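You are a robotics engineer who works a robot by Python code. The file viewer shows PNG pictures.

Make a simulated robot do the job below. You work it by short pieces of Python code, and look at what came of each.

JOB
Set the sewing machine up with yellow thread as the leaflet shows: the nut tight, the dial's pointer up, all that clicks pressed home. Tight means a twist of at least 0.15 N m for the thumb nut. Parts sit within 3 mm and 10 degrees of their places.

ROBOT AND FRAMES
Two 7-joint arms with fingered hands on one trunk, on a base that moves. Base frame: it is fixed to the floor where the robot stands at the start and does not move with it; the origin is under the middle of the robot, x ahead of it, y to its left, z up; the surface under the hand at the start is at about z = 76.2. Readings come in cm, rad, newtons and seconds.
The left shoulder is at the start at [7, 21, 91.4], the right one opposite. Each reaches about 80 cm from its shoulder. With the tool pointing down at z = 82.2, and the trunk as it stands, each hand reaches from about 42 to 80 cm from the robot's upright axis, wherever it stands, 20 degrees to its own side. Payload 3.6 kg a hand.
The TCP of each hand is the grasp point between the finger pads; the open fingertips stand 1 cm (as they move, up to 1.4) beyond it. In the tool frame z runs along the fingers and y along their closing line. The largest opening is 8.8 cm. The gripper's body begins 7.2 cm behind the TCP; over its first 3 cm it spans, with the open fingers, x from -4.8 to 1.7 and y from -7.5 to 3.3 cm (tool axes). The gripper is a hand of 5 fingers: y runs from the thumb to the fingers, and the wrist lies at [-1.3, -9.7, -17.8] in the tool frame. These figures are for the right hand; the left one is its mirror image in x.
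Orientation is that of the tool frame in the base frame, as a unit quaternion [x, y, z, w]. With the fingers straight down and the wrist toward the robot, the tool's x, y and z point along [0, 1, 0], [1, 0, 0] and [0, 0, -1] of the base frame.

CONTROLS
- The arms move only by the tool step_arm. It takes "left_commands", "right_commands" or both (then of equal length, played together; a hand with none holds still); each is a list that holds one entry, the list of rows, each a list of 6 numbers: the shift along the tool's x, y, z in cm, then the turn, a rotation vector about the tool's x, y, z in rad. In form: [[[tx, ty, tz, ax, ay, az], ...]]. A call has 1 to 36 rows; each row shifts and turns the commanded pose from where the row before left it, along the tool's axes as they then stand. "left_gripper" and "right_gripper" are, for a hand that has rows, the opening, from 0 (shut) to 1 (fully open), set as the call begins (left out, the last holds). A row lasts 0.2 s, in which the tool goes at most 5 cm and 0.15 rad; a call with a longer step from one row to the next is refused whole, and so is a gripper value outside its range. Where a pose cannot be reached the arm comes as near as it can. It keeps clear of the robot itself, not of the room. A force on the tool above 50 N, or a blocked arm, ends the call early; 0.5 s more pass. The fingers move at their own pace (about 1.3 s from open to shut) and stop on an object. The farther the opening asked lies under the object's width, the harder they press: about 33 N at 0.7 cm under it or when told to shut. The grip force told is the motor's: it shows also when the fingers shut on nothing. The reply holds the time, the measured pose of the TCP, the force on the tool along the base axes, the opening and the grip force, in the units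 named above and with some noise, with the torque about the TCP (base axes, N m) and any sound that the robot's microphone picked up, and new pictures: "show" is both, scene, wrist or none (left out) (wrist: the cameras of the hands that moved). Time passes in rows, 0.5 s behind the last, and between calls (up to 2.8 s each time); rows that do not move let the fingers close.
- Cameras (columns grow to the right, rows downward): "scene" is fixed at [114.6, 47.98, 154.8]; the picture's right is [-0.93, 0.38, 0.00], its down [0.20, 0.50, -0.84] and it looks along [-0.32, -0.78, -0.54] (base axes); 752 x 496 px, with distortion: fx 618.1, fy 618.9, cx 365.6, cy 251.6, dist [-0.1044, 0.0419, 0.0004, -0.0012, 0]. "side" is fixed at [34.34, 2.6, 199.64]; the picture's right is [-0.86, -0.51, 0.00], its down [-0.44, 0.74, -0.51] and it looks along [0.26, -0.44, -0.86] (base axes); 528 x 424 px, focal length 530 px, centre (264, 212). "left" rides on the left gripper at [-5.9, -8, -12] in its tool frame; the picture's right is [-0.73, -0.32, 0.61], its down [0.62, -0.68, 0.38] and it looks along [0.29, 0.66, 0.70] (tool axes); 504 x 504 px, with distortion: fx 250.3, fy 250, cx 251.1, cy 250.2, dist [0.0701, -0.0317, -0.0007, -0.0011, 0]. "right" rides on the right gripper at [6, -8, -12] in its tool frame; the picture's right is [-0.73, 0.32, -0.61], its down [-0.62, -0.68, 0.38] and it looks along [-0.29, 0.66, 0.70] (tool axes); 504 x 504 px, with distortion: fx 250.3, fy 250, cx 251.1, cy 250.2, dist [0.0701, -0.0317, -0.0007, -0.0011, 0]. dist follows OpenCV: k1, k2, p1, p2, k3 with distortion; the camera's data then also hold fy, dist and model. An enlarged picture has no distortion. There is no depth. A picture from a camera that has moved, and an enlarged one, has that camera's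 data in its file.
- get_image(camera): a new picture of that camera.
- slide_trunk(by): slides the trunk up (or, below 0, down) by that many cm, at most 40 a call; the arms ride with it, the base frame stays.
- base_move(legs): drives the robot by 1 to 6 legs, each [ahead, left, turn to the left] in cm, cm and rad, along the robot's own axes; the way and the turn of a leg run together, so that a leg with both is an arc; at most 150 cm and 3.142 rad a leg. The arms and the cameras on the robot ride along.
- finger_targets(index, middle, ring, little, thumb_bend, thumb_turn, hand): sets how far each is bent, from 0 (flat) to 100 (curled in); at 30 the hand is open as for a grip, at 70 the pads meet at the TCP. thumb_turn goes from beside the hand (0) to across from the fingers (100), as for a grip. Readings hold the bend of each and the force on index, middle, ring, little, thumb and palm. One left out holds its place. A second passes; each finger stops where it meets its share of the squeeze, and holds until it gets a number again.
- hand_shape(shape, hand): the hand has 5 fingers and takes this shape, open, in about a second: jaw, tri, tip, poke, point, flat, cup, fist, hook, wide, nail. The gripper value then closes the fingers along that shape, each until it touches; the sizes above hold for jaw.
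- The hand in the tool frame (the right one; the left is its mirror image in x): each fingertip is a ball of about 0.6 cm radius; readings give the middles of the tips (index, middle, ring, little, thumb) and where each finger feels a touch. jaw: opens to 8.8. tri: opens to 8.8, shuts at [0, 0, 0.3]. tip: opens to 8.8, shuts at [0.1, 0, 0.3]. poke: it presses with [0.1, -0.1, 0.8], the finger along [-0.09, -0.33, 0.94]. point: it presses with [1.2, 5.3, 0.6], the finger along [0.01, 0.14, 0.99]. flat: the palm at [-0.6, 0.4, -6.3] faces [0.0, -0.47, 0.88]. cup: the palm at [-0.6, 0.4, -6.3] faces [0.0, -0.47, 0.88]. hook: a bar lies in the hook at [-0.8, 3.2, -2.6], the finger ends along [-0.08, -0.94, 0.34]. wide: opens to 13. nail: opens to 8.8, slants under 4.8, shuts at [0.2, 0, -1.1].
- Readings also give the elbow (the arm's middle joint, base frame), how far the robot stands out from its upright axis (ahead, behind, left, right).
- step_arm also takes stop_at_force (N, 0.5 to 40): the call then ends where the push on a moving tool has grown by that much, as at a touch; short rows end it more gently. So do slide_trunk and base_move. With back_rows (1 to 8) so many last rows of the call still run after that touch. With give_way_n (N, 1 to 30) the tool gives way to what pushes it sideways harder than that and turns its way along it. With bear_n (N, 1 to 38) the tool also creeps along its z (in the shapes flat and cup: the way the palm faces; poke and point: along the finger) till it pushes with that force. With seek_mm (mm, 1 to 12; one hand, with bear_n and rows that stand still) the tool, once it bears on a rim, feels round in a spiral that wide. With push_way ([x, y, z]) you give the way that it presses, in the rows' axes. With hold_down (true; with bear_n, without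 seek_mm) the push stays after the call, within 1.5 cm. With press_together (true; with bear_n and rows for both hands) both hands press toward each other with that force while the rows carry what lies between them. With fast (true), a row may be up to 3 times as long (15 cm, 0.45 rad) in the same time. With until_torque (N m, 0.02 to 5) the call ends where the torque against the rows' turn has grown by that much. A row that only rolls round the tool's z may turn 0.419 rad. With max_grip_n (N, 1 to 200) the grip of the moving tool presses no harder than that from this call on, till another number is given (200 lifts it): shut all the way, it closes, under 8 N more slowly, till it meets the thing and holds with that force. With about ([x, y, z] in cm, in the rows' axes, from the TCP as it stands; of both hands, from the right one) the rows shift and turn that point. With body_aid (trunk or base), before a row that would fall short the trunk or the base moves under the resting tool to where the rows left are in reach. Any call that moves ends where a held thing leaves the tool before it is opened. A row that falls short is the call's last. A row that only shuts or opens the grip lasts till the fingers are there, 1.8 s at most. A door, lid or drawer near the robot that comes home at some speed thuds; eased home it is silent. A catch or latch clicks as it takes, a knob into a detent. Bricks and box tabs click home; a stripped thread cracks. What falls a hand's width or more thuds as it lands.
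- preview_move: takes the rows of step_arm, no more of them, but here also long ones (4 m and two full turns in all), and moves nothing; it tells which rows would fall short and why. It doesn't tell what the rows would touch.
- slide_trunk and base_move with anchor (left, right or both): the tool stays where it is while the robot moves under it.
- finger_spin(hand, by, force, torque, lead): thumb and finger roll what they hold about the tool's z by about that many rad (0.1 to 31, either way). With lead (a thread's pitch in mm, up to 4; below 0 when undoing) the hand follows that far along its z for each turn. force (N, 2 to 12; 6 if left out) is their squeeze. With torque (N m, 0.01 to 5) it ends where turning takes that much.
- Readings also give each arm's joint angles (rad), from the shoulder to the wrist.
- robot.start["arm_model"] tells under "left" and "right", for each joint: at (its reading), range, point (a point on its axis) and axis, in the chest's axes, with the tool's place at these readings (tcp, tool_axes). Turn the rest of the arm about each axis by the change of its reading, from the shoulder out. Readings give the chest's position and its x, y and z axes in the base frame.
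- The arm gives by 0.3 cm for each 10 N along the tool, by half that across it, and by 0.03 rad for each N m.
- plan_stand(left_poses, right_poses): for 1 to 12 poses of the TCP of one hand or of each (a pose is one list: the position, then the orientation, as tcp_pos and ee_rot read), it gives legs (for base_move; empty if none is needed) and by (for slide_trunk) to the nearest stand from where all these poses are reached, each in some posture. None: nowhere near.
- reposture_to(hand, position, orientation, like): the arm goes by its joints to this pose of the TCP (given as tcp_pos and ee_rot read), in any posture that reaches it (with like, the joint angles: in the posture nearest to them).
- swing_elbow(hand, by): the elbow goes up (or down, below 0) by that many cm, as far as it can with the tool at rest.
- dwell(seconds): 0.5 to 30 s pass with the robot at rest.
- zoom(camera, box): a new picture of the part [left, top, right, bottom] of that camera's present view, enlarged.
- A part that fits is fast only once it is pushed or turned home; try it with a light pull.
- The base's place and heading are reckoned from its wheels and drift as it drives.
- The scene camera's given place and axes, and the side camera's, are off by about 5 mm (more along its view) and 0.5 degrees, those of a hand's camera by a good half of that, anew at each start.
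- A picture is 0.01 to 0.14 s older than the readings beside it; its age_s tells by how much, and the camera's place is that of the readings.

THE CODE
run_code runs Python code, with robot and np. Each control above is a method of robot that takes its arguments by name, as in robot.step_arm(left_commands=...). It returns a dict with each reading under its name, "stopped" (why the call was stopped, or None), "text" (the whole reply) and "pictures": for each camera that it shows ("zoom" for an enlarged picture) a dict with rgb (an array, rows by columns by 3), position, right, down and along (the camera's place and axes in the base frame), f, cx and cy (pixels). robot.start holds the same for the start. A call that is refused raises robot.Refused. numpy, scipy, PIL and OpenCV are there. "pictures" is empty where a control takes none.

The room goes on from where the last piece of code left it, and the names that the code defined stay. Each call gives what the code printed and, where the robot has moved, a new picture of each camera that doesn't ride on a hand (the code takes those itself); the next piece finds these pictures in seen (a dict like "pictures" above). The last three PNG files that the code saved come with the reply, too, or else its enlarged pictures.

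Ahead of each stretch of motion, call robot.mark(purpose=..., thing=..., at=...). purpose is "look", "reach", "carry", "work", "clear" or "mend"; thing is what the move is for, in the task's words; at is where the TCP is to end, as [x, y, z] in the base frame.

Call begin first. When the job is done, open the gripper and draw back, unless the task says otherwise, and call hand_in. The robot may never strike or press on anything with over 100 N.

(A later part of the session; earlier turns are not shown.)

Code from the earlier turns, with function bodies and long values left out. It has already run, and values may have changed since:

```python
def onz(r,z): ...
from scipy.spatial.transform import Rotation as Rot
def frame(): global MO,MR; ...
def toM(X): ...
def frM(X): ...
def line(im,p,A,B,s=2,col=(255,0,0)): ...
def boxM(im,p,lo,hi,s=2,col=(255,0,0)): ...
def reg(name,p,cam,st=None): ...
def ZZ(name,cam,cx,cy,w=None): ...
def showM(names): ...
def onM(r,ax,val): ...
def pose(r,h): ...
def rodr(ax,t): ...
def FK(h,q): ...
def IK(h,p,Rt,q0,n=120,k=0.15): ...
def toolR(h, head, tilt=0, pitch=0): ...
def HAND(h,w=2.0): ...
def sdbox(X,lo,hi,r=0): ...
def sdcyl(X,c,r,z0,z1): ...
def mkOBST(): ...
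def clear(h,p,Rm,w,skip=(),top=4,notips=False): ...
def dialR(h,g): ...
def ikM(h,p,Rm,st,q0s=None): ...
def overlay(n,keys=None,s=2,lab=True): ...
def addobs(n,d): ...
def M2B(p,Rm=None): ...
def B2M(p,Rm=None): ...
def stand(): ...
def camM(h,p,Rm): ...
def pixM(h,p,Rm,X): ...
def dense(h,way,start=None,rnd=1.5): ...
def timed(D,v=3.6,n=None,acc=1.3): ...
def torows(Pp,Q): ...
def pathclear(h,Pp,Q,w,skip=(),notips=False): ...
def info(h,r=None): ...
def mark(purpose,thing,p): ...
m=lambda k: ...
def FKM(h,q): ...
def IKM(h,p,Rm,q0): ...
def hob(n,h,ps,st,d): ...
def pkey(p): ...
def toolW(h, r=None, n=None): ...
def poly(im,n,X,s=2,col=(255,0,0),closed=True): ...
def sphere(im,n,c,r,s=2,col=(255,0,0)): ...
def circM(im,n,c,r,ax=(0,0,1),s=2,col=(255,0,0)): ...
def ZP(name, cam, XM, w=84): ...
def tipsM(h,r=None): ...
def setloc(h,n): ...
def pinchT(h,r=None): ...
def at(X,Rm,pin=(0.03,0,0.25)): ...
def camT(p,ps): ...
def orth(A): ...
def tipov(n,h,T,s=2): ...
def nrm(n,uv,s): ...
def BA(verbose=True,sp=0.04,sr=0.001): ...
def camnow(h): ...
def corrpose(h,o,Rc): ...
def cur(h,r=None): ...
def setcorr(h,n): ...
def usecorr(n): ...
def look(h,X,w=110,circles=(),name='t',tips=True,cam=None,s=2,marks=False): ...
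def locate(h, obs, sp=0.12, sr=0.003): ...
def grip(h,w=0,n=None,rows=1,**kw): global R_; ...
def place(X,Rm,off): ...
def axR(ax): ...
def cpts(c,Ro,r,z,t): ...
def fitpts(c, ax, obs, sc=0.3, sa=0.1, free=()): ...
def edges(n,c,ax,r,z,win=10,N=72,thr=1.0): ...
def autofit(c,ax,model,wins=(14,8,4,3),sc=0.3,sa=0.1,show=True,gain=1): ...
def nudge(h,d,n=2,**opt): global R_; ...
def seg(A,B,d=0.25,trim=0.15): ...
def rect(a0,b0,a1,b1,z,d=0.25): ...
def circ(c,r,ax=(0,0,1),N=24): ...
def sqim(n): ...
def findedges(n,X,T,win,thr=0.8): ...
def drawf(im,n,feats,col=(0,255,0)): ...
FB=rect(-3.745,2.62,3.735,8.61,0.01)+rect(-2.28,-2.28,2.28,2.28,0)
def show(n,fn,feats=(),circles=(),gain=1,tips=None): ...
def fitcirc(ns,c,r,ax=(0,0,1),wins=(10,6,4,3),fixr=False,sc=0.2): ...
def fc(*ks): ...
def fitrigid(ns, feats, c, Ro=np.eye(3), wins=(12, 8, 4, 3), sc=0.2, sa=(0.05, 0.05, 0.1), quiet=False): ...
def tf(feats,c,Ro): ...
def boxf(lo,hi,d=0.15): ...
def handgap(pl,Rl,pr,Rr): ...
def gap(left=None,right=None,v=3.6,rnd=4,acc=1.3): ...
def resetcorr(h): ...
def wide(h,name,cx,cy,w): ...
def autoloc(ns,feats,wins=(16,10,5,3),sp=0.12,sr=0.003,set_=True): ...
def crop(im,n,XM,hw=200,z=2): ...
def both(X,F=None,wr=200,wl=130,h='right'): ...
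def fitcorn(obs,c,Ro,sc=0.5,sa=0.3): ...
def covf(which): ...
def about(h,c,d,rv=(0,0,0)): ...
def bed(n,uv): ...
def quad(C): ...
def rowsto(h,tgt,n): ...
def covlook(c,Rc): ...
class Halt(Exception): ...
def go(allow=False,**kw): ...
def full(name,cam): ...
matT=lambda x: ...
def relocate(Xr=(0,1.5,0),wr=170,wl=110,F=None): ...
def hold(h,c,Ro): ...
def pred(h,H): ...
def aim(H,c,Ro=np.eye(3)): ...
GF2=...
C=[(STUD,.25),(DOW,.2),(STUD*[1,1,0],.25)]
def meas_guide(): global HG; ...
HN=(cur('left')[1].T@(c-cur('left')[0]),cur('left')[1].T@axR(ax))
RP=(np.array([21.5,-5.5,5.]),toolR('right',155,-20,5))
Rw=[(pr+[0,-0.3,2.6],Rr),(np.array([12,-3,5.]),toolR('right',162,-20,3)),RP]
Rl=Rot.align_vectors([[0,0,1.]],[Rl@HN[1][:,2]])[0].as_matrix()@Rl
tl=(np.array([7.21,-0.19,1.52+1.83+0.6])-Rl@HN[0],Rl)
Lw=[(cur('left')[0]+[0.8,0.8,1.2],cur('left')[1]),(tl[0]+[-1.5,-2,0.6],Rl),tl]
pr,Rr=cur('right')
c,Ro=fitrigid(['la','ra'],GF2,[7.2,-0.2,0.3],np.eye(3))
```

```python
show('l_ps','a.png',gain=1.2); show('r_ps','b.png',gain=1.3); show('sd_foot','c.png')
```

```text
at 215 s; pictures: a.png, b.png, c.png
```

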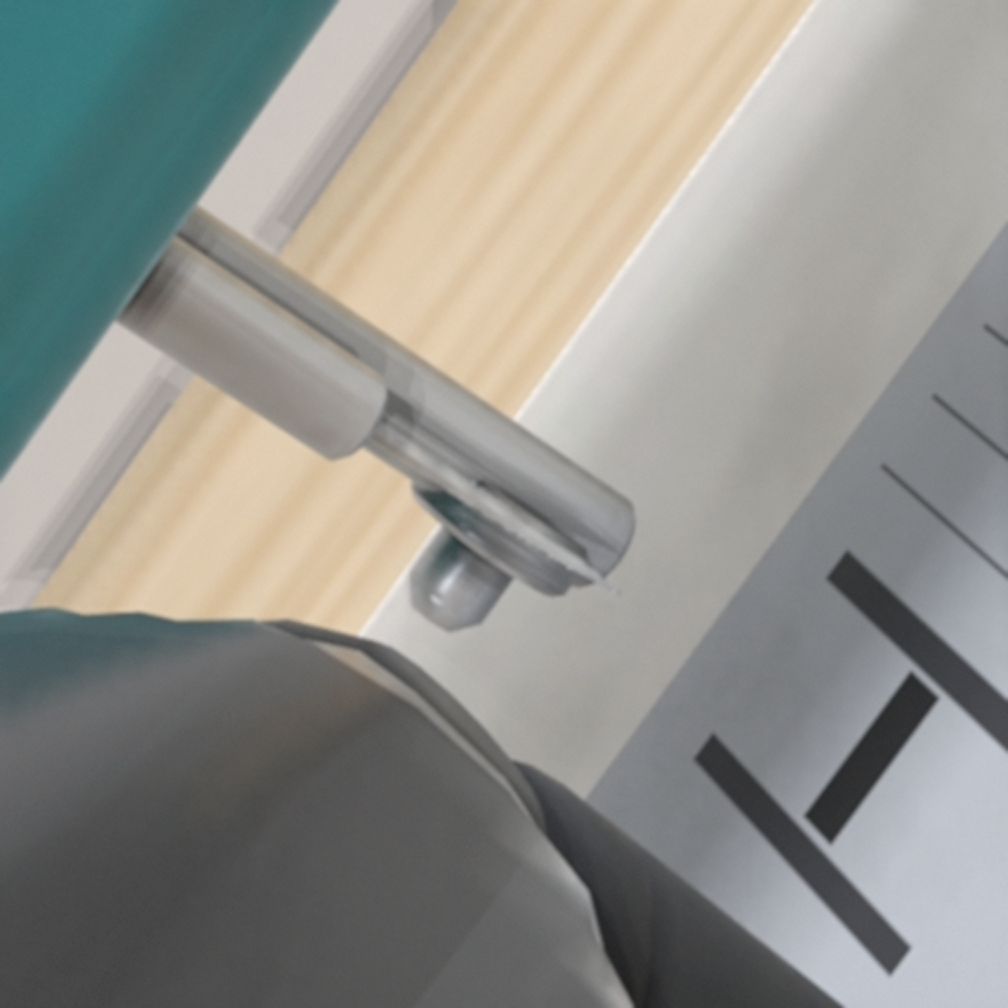

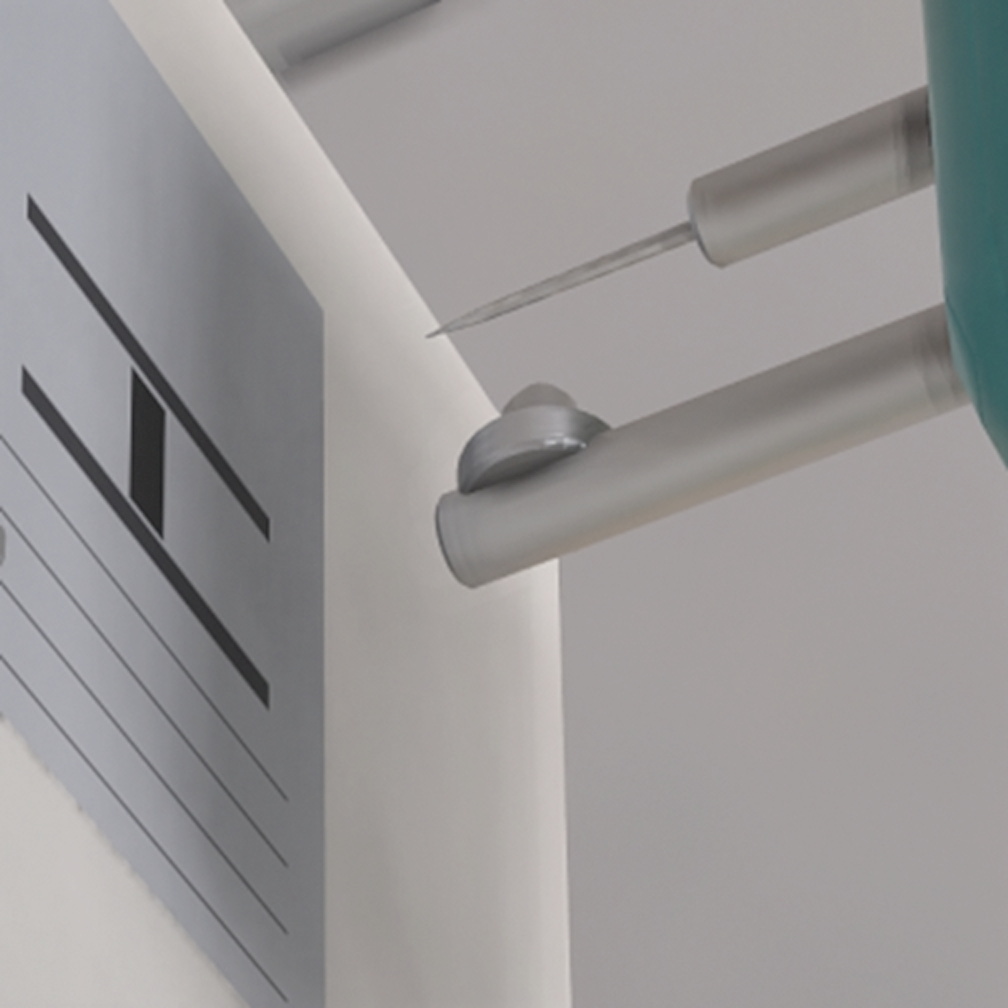

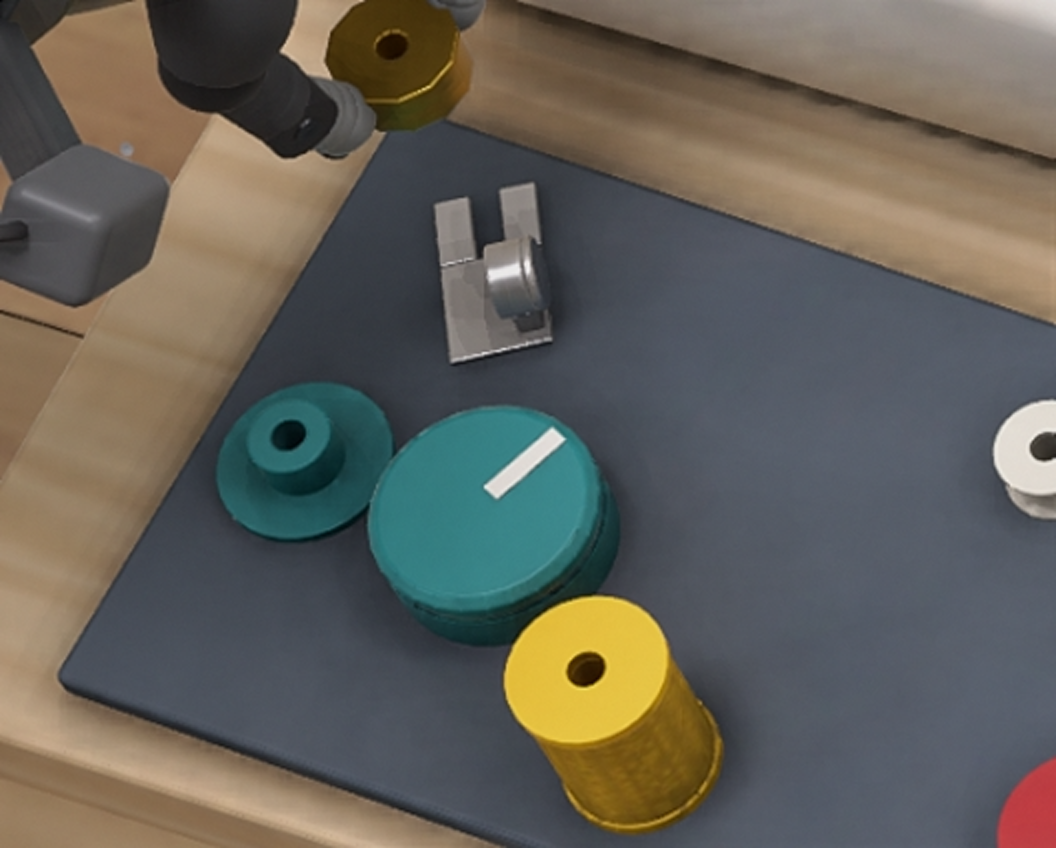

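```python
STUD=np.array([7.21,-0.195,1.5])
tl=(np.array([7.21,-0.195,1.5+1.83+0.45])-Rl@HN[0],Rl)
Lw=[(cur('left')[0]+[0.8,0.8,1.2],cur('left')[1]),(tl[0]+[-1.2,-1.6,0.7],Rl),tl]
mark('carry','thumb nut',tl[0])
go(left=Lw,rnd=2,v=3.0,acc=0.9,pad=1)
def meas_nut(s=True):
    global HN
    c,Ro=pred('left',HN)
    look('left',[6.6,0,1.6],150,name='la'); look('left',[7.2,-0.2,2.0],70,name='ra',cam='right')
    show('la','a.png',feats=tf(GF2,GS,GSR),circles=[(c,.3),(c,1.21),(STUD,.25)]); show('ra','b.png',feats=tf(GF2,GS,GSR),circles=[(c,.3),(c,1.21),(STUD,.25)])
GS=np.array([7.24,-0.22,0.32]); GSR=rodr([0,0,1],np.radians(-1))
meas_nut()
```

```text
left M [ 7.11 -0.14  3.61] F [ 0.6 -0.6 -0.8] w 2.06 grip 9.7 ff [8.3, 0.0, 0.0, 0.0, 8.3, 0.0] q [ 1.39  0.58 -1.97  1.77  0.54 -1.04  1.63]
   tips [0.02, 1.39, 0.3] [-0.02, -1.69, 0.22] stopped None {'left_touch': [[0.02, 1.01, 0.29], None, None, None, [-0.02, -1.26, 0.22]], "left joints allow a turn about the tool's z of": [0.873, -1.745]}
at 217 s; pictures: scene, side, a.png, b.png
```

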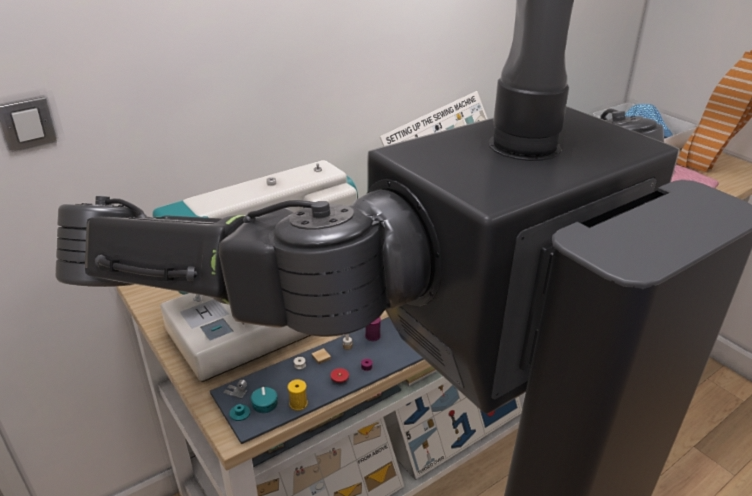

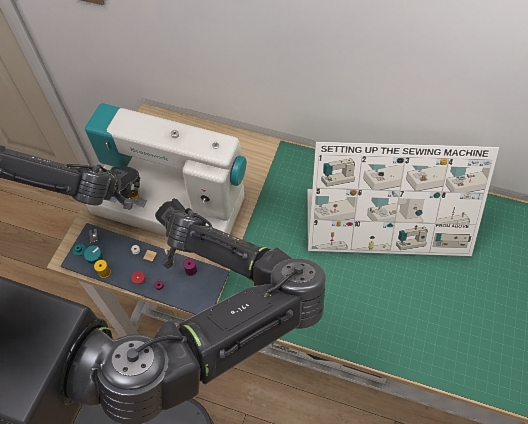

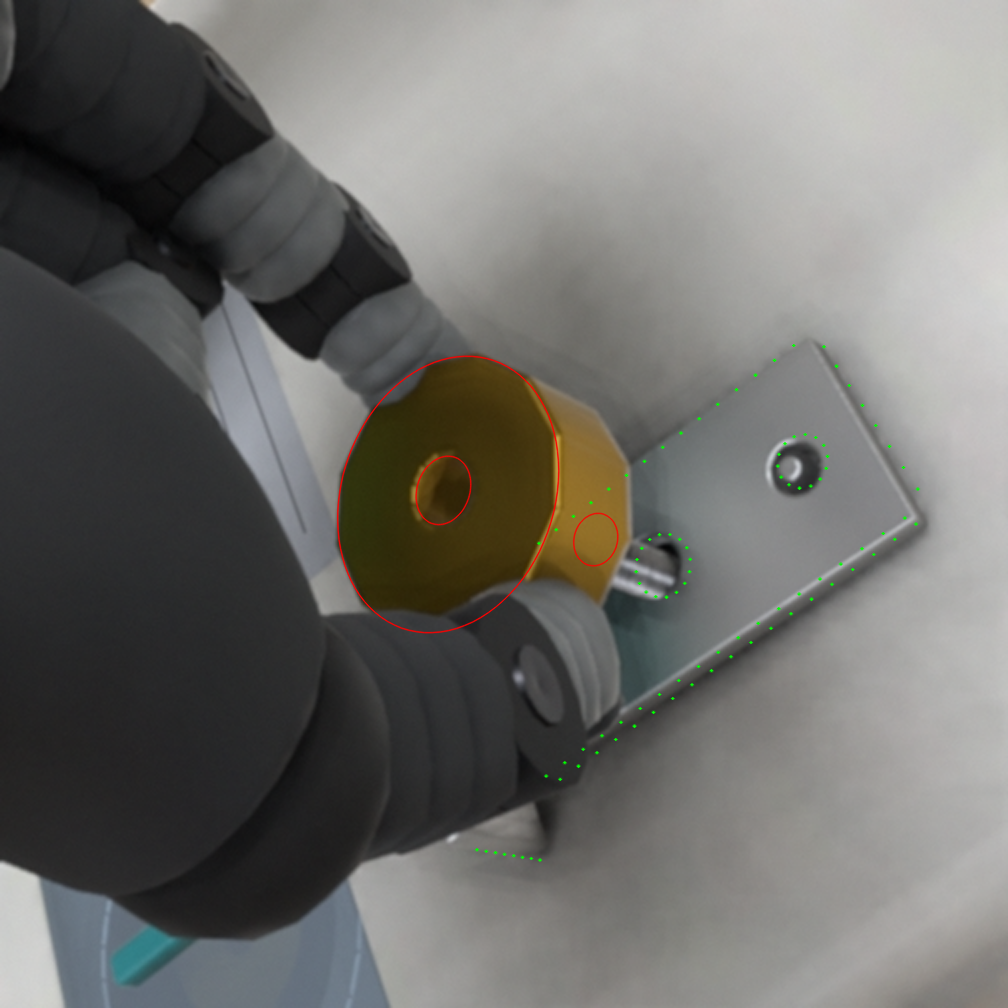

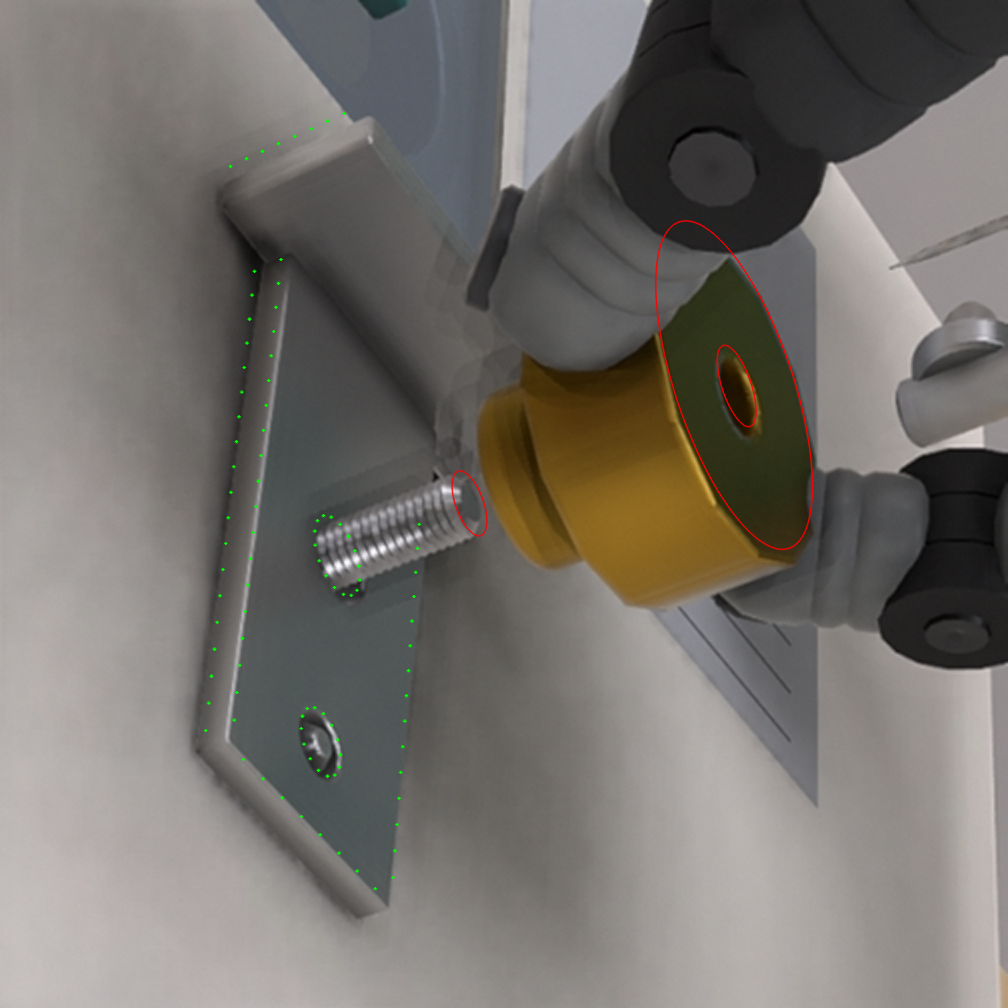

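```python
GP2=circ([0,0,0],0.315,N=16)+circ([1.8,0,0],0.265,N=14)+seg([-1.3,1.06,0],[2.6,1.06,0])+seg([-2.3,-1.06,0],[2.6,-1.06,0])+seg([2.6,-1.06,0],[2.6,1.06,0])
ZP('sdA','side',np.array([7.2,-0.2,1.8]),50)
GS,GSR=fitrigid(['ra','sdA'],GP2,GS,GSR,sc=0.05,sa=(0.003,0.003,0.03),wins=(8,4,3))
wide('left','lm',215,370,190)
autoloc(['la','lm'],tf(GP2,GS,GSR)+FB,wins=(14,8,4,3))
c,Ro=pred('left',HN)
c,ax=autofit(c,Ro[:,2],[('la',0.3,0),('la',1.21,0),('ra',0.3,0),('ra',1.21,0),('ra',1.21,-1.15),('ra',0.75,-1.8),('sdA',0.3,0),('sdA',1.21,0)],sc=0.1,sa=0.05,wins=(10,6,4,3))
print('bottom',c-ax*1.83)
```

```text
centre [ 7.267 -0.171  0.333] rot deg [ 0.08 -0.07 -3.37] inl 86 / 98
left located: inliers 143 / 168 of 248; corr left tcp shift [0.12  0.029 0.006] total [ 0.09  0.02 -0.03] [-0.1   0.17 -0.04]
centre [ 7.207 -0.183  3.8  ] axis [0.007 0.014 1.   ] inliers 206 / 272
bottom [ 7.19533915 -0.20813424  1.970419  ]
at 217 s; pictures: a.png, b.png, c.png
```

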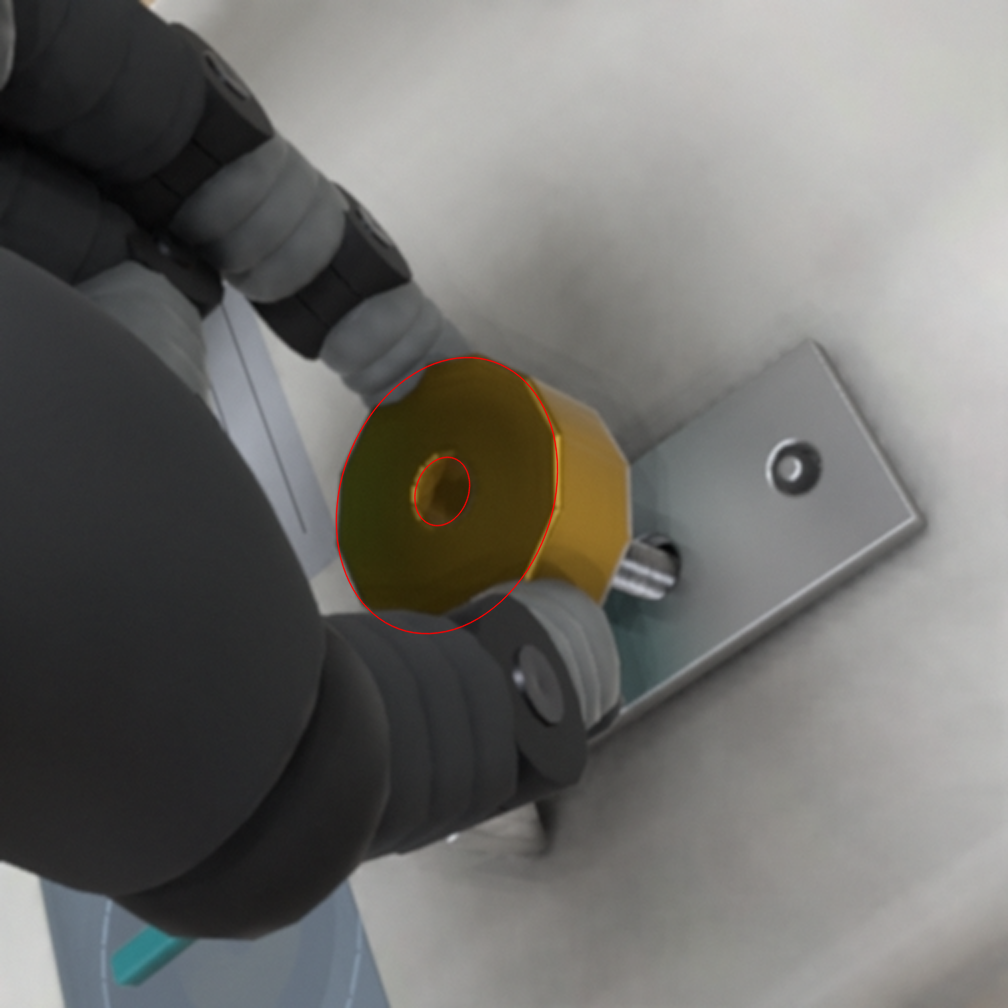

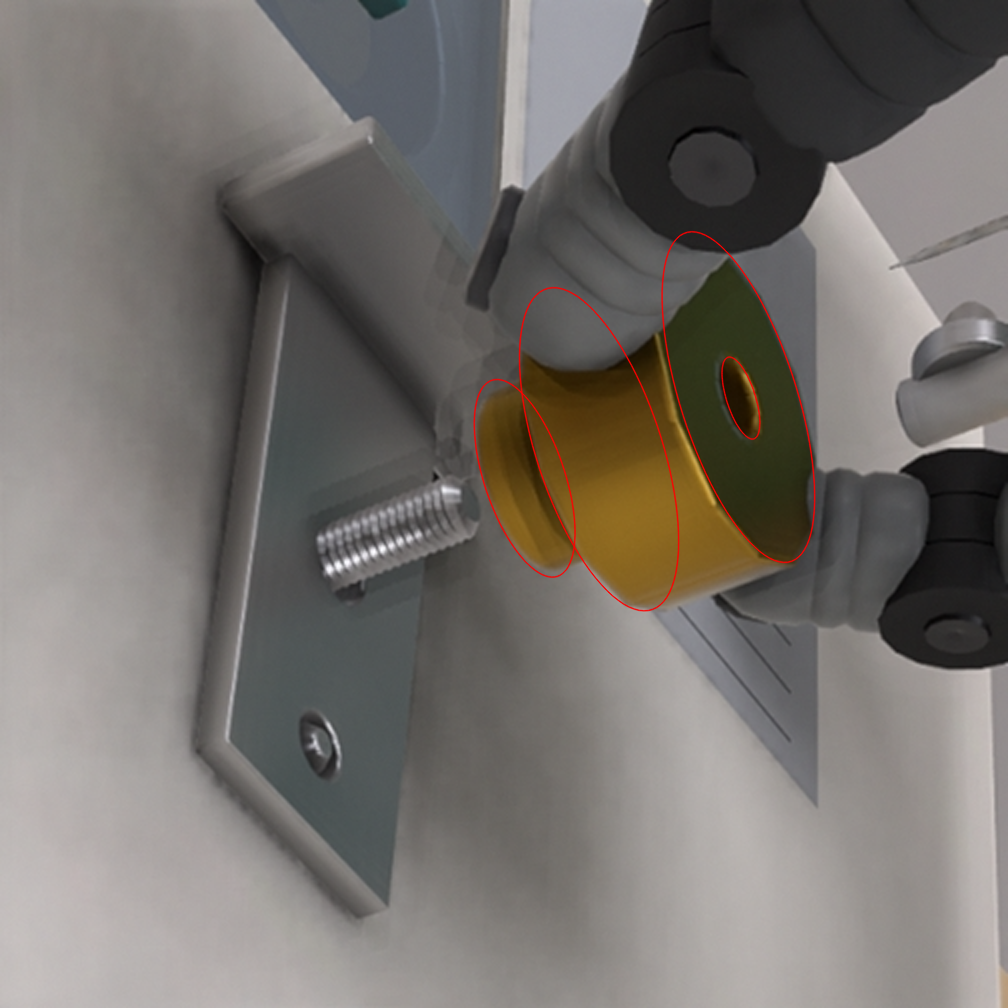

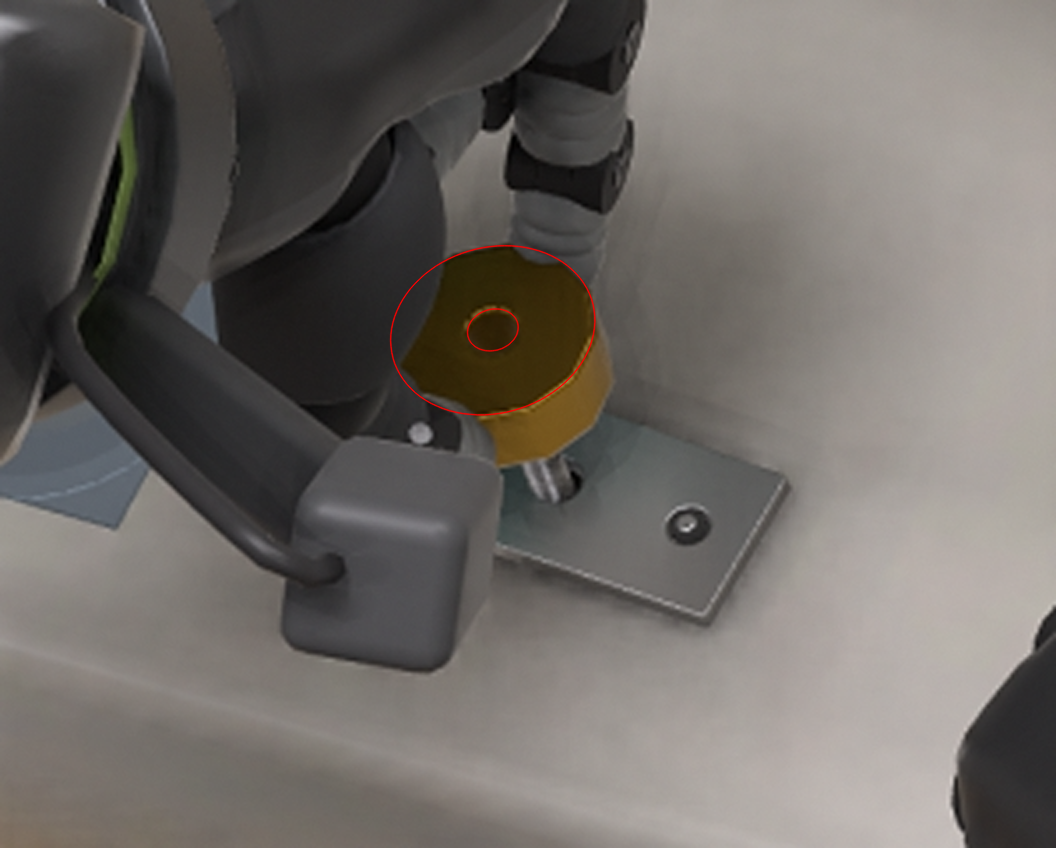

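```python
HN=hold('left',c,axR(ax))
p0=cur('left')[0]
nudge('left',[0.0,0.0,-1.6],n=10,stop_at_force=2.5)
def meas_nut():
    global HN
    c,Ro=pred('left',HN)
    look('left',[6.6,0,1.6],150,name='la'); look('left',[7.2,-0.2,2.0],70,name='ra',cam='right'); wide('left','lm',215,370,190)
    autoloc(['la','lm'],tf(GP2,GS,GSR)+FB,wins=(14,8,4,3)); c,Ro=pred('left',HN)
    c,ax=autofit(c,Ro[:,2],[('la',0.3,0),('la',1.21,0),('ra',0.3,0),('ra',1.21,0),('ra',1.21,-1.15),('ra',0.7,-1.8)],sc=0.1,sa=0.05,wins=(14,10,6,4,3))
    HN=hold('left',c,axR(ax)); print('bottom',(c-ax*1.83).round(3),'top in tool',HN[0].round(2)); return c,ax
c,ax=meas_nut()
```

```text
left M [ 7.25 -0.13  2.27] F [ 1.1 -1.  -0.6] w 2.08 grip 10.0 ff [8.3, 0.0, 0.1, 0.0, 9.5, 0.0] q [ 1.39  0.57 -2.    1.74  0.52 -1.02  1.66]
   tips [0.02, 1.39, 0.3] [-0.02, -1.69, 0.22] stopped stopped in row 10 (left hand): the force on the tool changed by as much as was asked; the commanded pose now lies on the row's line, as far along as the tool got {'left_touch': [[0.01, 1.1, 0.35], None, None, None, [0.01, -1.18, 0.27]], "left joints allow a turn about the tool's z of": [0.873, -1.745], 'stopped in row 10 (left hand)': "the force on the tool changed by as much as was asked; the commanded pose now lies on the row's line, as far along as the tool got"}
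left located: inliers 127 / 166 of 248; corr left tcp shift [-0.058  0.007  0.022] total [ 0.02  0.03 -0.01] [-0.19  0.36 -0.17]
centre [ 7.157 -0.14   2.41 ] axis [-0.01   0.011  1.   ] inliers 163 / 224
bottom [ 7.176 -0.16   0.58 ] top in tool [ 0.04 -0.02 -0.12]
at 220 s; pictures: scene, side, a.png, b.png
```

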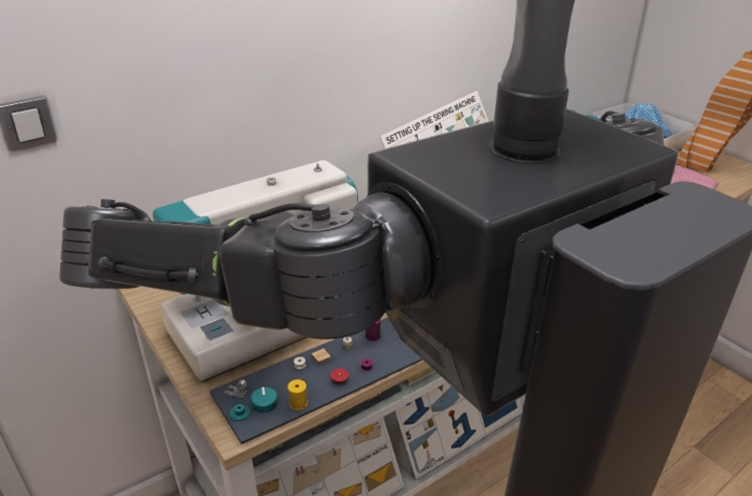

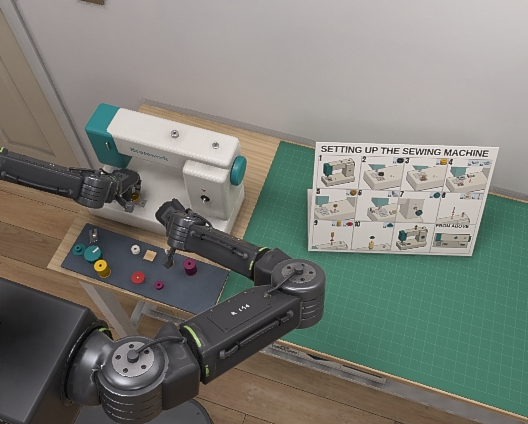

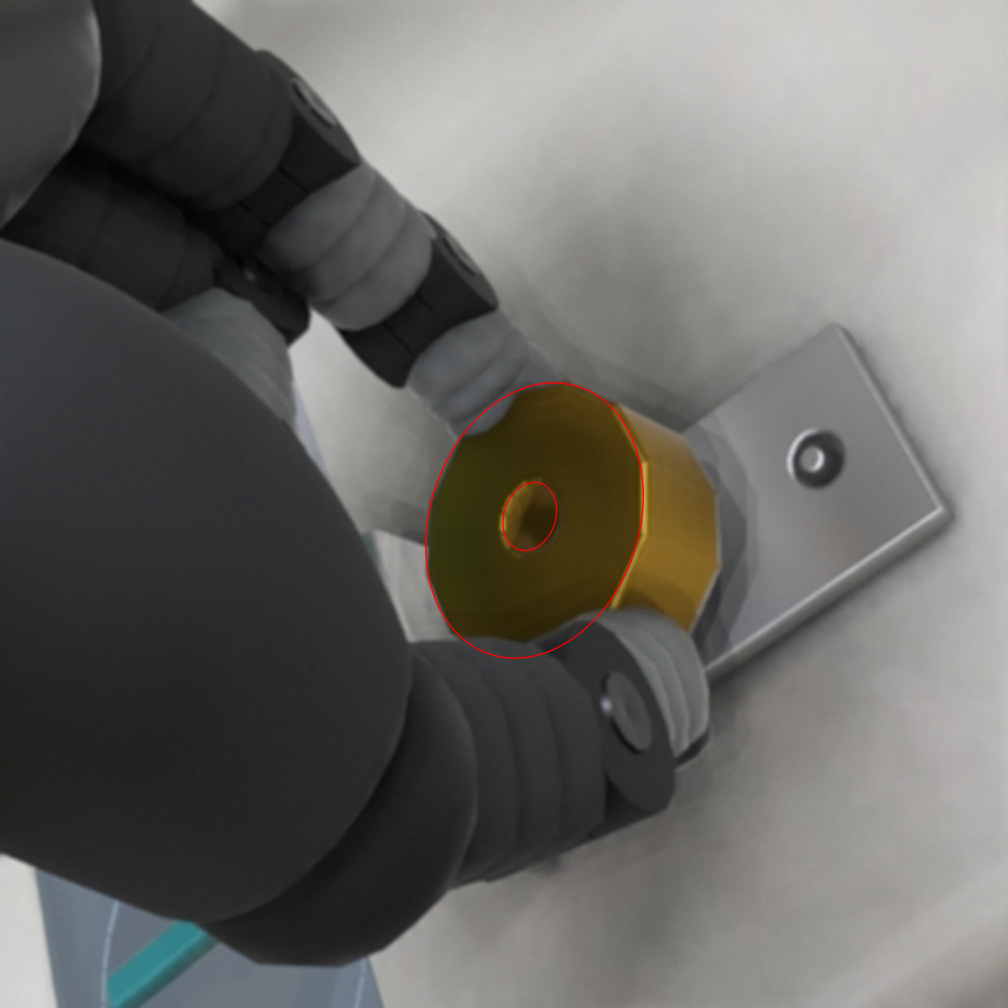

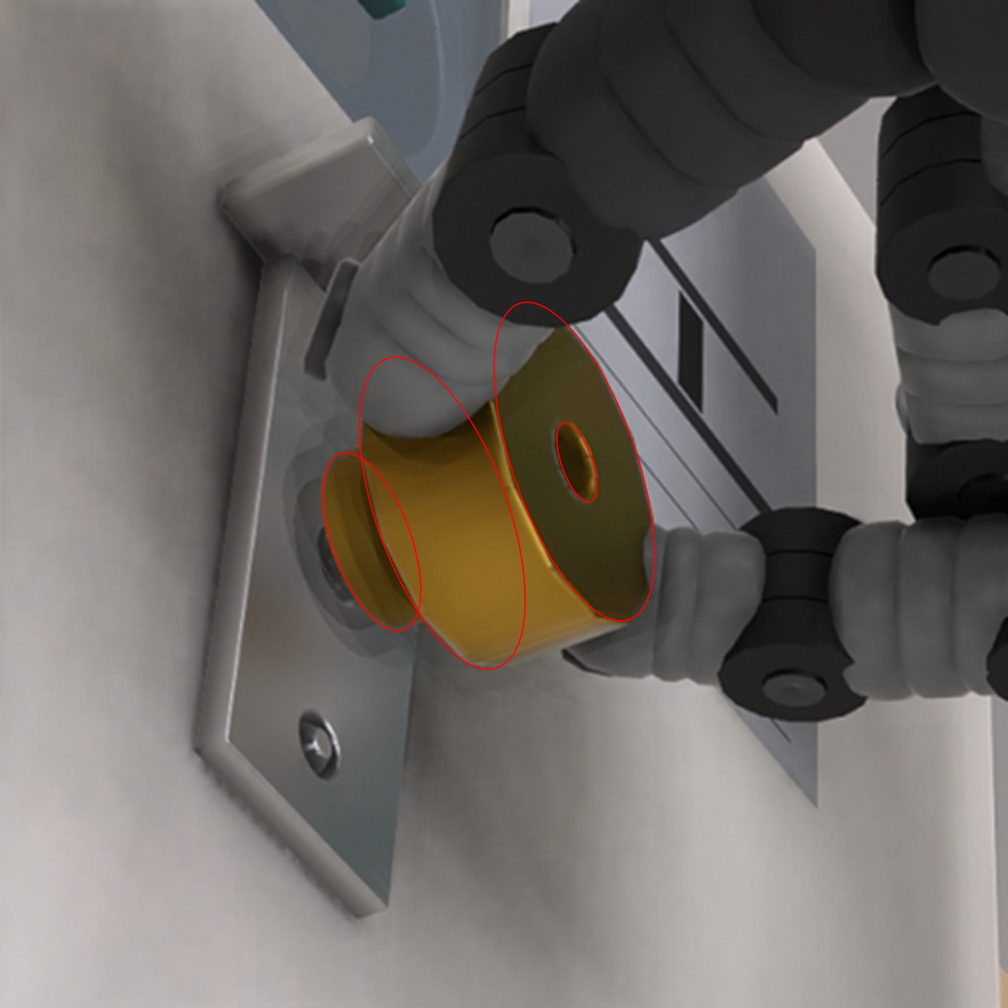

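```python
mark('work','thumb nut',cur('left')[0]-[0,0,0.25])
R_=robot.finger_spin(hand='left',by=25,force=7,torque=0.22,lead=0.8); info('left'); print(R_['text'][-900:])
HN0=HN
look('left',[6.6,0,1.6],150,name='la'); look('left',[7.2,-0.2,2.0],70,name='ra',cam='right')
c,ax=autofit([7.19,-0.18,2.25],[0,0,1],[('la',0.3,0),('la',1.21,0),('ra',0.3,0),('ra',1.21,0),('ra',1.21,-1.15)],sc=0.1,sa=0.03,wins=(18,14,10,6,4,3))
```

```text
left M [7.22 0.07 2.03] F [-0.3 -0.8  0.2] w 2.67 grip 0.1 ff [0.0, 0.0, 0.1, 0.0, 0.0, 0.1] q [ 1.38  0.56 -2.    1.73  0.51 -1.02  1.66]
   tips [-0.66, 1.83, 0.23] [0.54, -1.92, 0.27] stopped None {'fingers rolled': 18.867, 'strokes': 30}
998, 1.733, 0.513, -1.016, 1.66]
left_elbow: [119.15, -17.13, 117.11]
right_tcp_pos: [84.34, -40.23, 87.96]
right_ee_rot: [0.759, 0.625, -0.112, 0.144]
right_wrist_force: [0.2, 0.3, 0.5]
right_moment: [0.0, 0.0, 0.01]
right_width: 0.92
right_finger_force: 0.0
right_shape: tip
right_bend: [65.0, 93.0, 95.0, 96.0, 65.0, 100.0]
right_finger forces: [0.0, 0.0, 0.0, 0.0, 0.0, 0.1]
right_fingertips: [[0.09, 1.05, 0.43], [-0.65, -0.4, -3.88], [-2.15, -0.57, -4.69], [-3.11, -0.76, -5.14], [0.0, -1.14, 0.21]]
right_joint angles: [1.218, 0.689, -1.782, 1.923, 0.492, -0.658, 0.436]
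right_elbow: [46.85, -29.33, 114.05]
trunk travel left (down, up): [-77.0, 17.0]
robot x, y, heading: [78.15, 8.6, -1.365]
stands out: [58.2, 26.7, 42.5, 45.0]
chest position: [78.12, 8.26, 123.41]
chest axes: [[0.2075, -0.9782, -0.0031], [0.9782, 0.2075, 0.0001], [0.0006, -0.003, 1.0]]
fingers rolled: 18.867
strokes: 30
centre [ 7.094 -0.043  2.044] axis [-0.013  0.005  1.   ] inliers 162 / 206
at 279 s; pictures: scene, side, a.png, b.png
```

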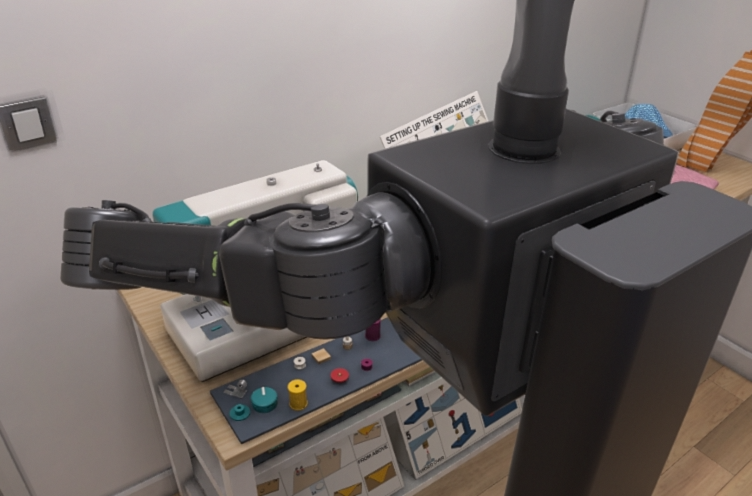

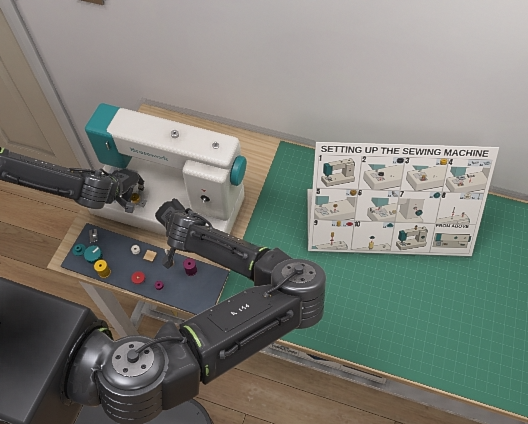

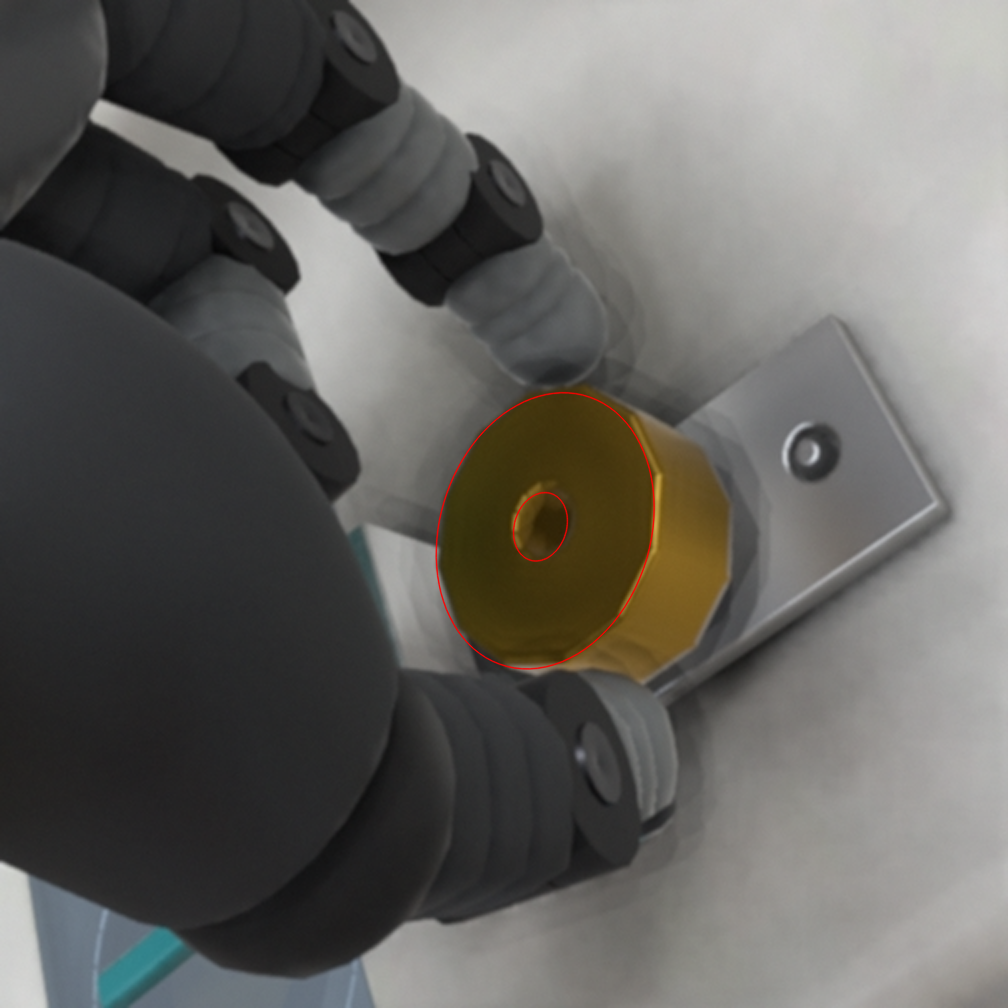

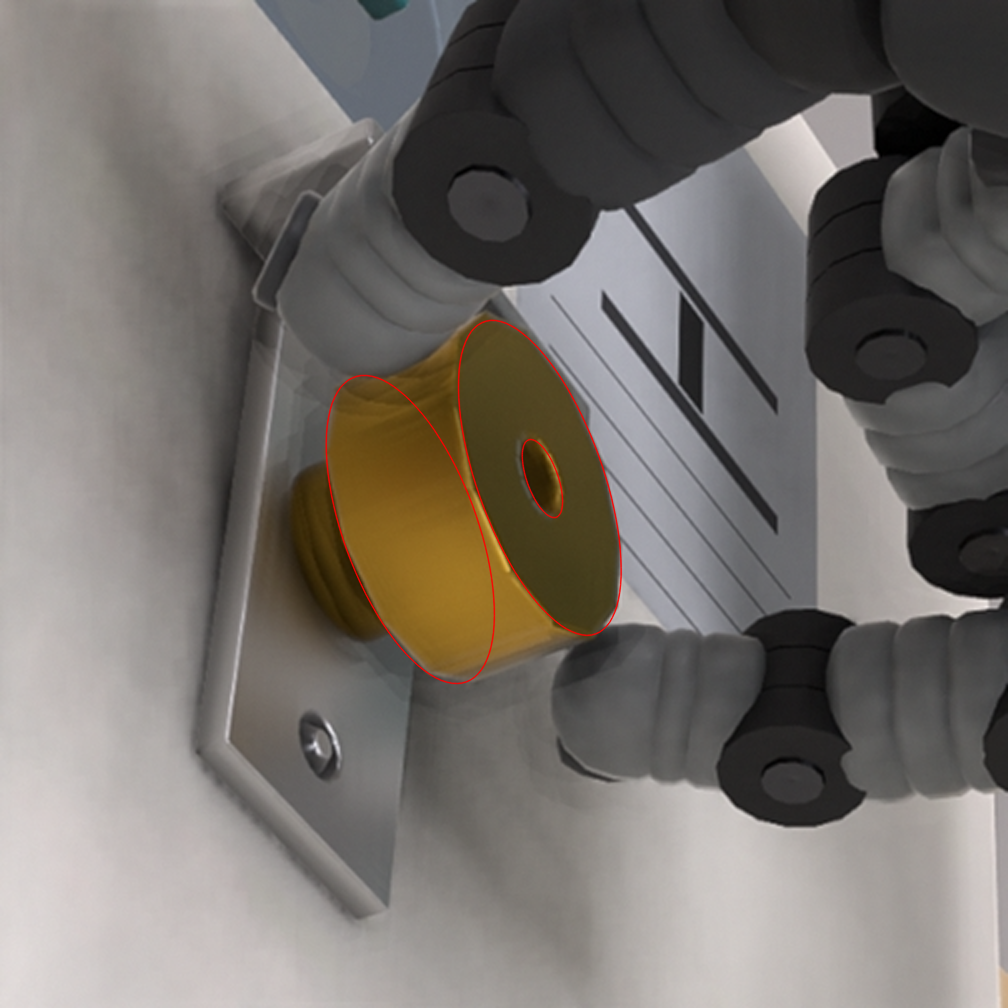

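```python
R_=robot.finger_spin(hand='left',by=9,force=7,torque=0.22,lead=0.8); info('left'); print(R_['text'][:300],'...',R_['text'][-400:])
look('left',[6.6,0,1.6],150,name='la'); look('left',[7.2,-0.2,2.0],70,name='ra',cam='right')
c,ax=autofit([7.19,-0.18,2.15],[0,0,1],[('ra',0.3,0),('ra',1.21,0),('ra',1.21,-1.15)],sc=0.02,sa=0.03,wins=(14,10,6,4,3)); show('la','b.png')
```

```text
left M [7.23 0.05 2.04] F [-0.4  0.3 -0.6] w 2.91 grip 0.1 ff [0.1, 0.0, 0.0, 0.0, 0.0, 0.0] q [ 1.38  0.56 -2.    1.73  0.51 -1.02  1.66]
   tips [-0.07, 1.96, 0.32] [0.11, -2.22, 0.34] stopped None {'left_mean force': [0.64, 0.15, 0.1], 'right_mean force': [0.03, 0.01, -0.04], 'fingers rolled': 8.971, 'strokes': 19}
clock: 319.8
left_tcp_pos: [99.68, -42.27, 85.02]
left_ee_rot: [0.995, 0.096, 0.007, 0.014]
left_wrist_force: [0.5, -0.2, -0.6]
left_mean force: [0.64, 0.15, 0.1]
left_moment: [-0.01, 0.0, -0.02]
left_width: 2.91
left_finger_force: 0.1
left_shape: tip
left_bend: [58.0, 95.0, 97.0, 98.0, 57.0, 100.0] ... 0.21]]
right_joint angles: [1.218, 0.689, -1.782, 1.923, 0.492, -0.658, 0.436]
right_elbow: [46.85, -29.33, 114.05]
trunk travel left (down, up): [-77.0, 17.0]
robot x, y, heading: [78.15, 8.6, -1.365]
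stands out: [58.2, 26.7, 42.5, 45.0]
chest position: [78.12, 8.26, 123.41]
chest axes: [[0.2075, -0.9782, -0.0031], [0.9782, 0.2075, 0.0001], [0.0005, -0.003, 1.0]]
fingers rolled: 8.971
strokes: 19
centre [ 7.07  -0.064  2.041] axis [ 0.002 -0.     1.   ] inliers 112 / 132
at 320 s; pictures: scene, side, a.png, b.png
```

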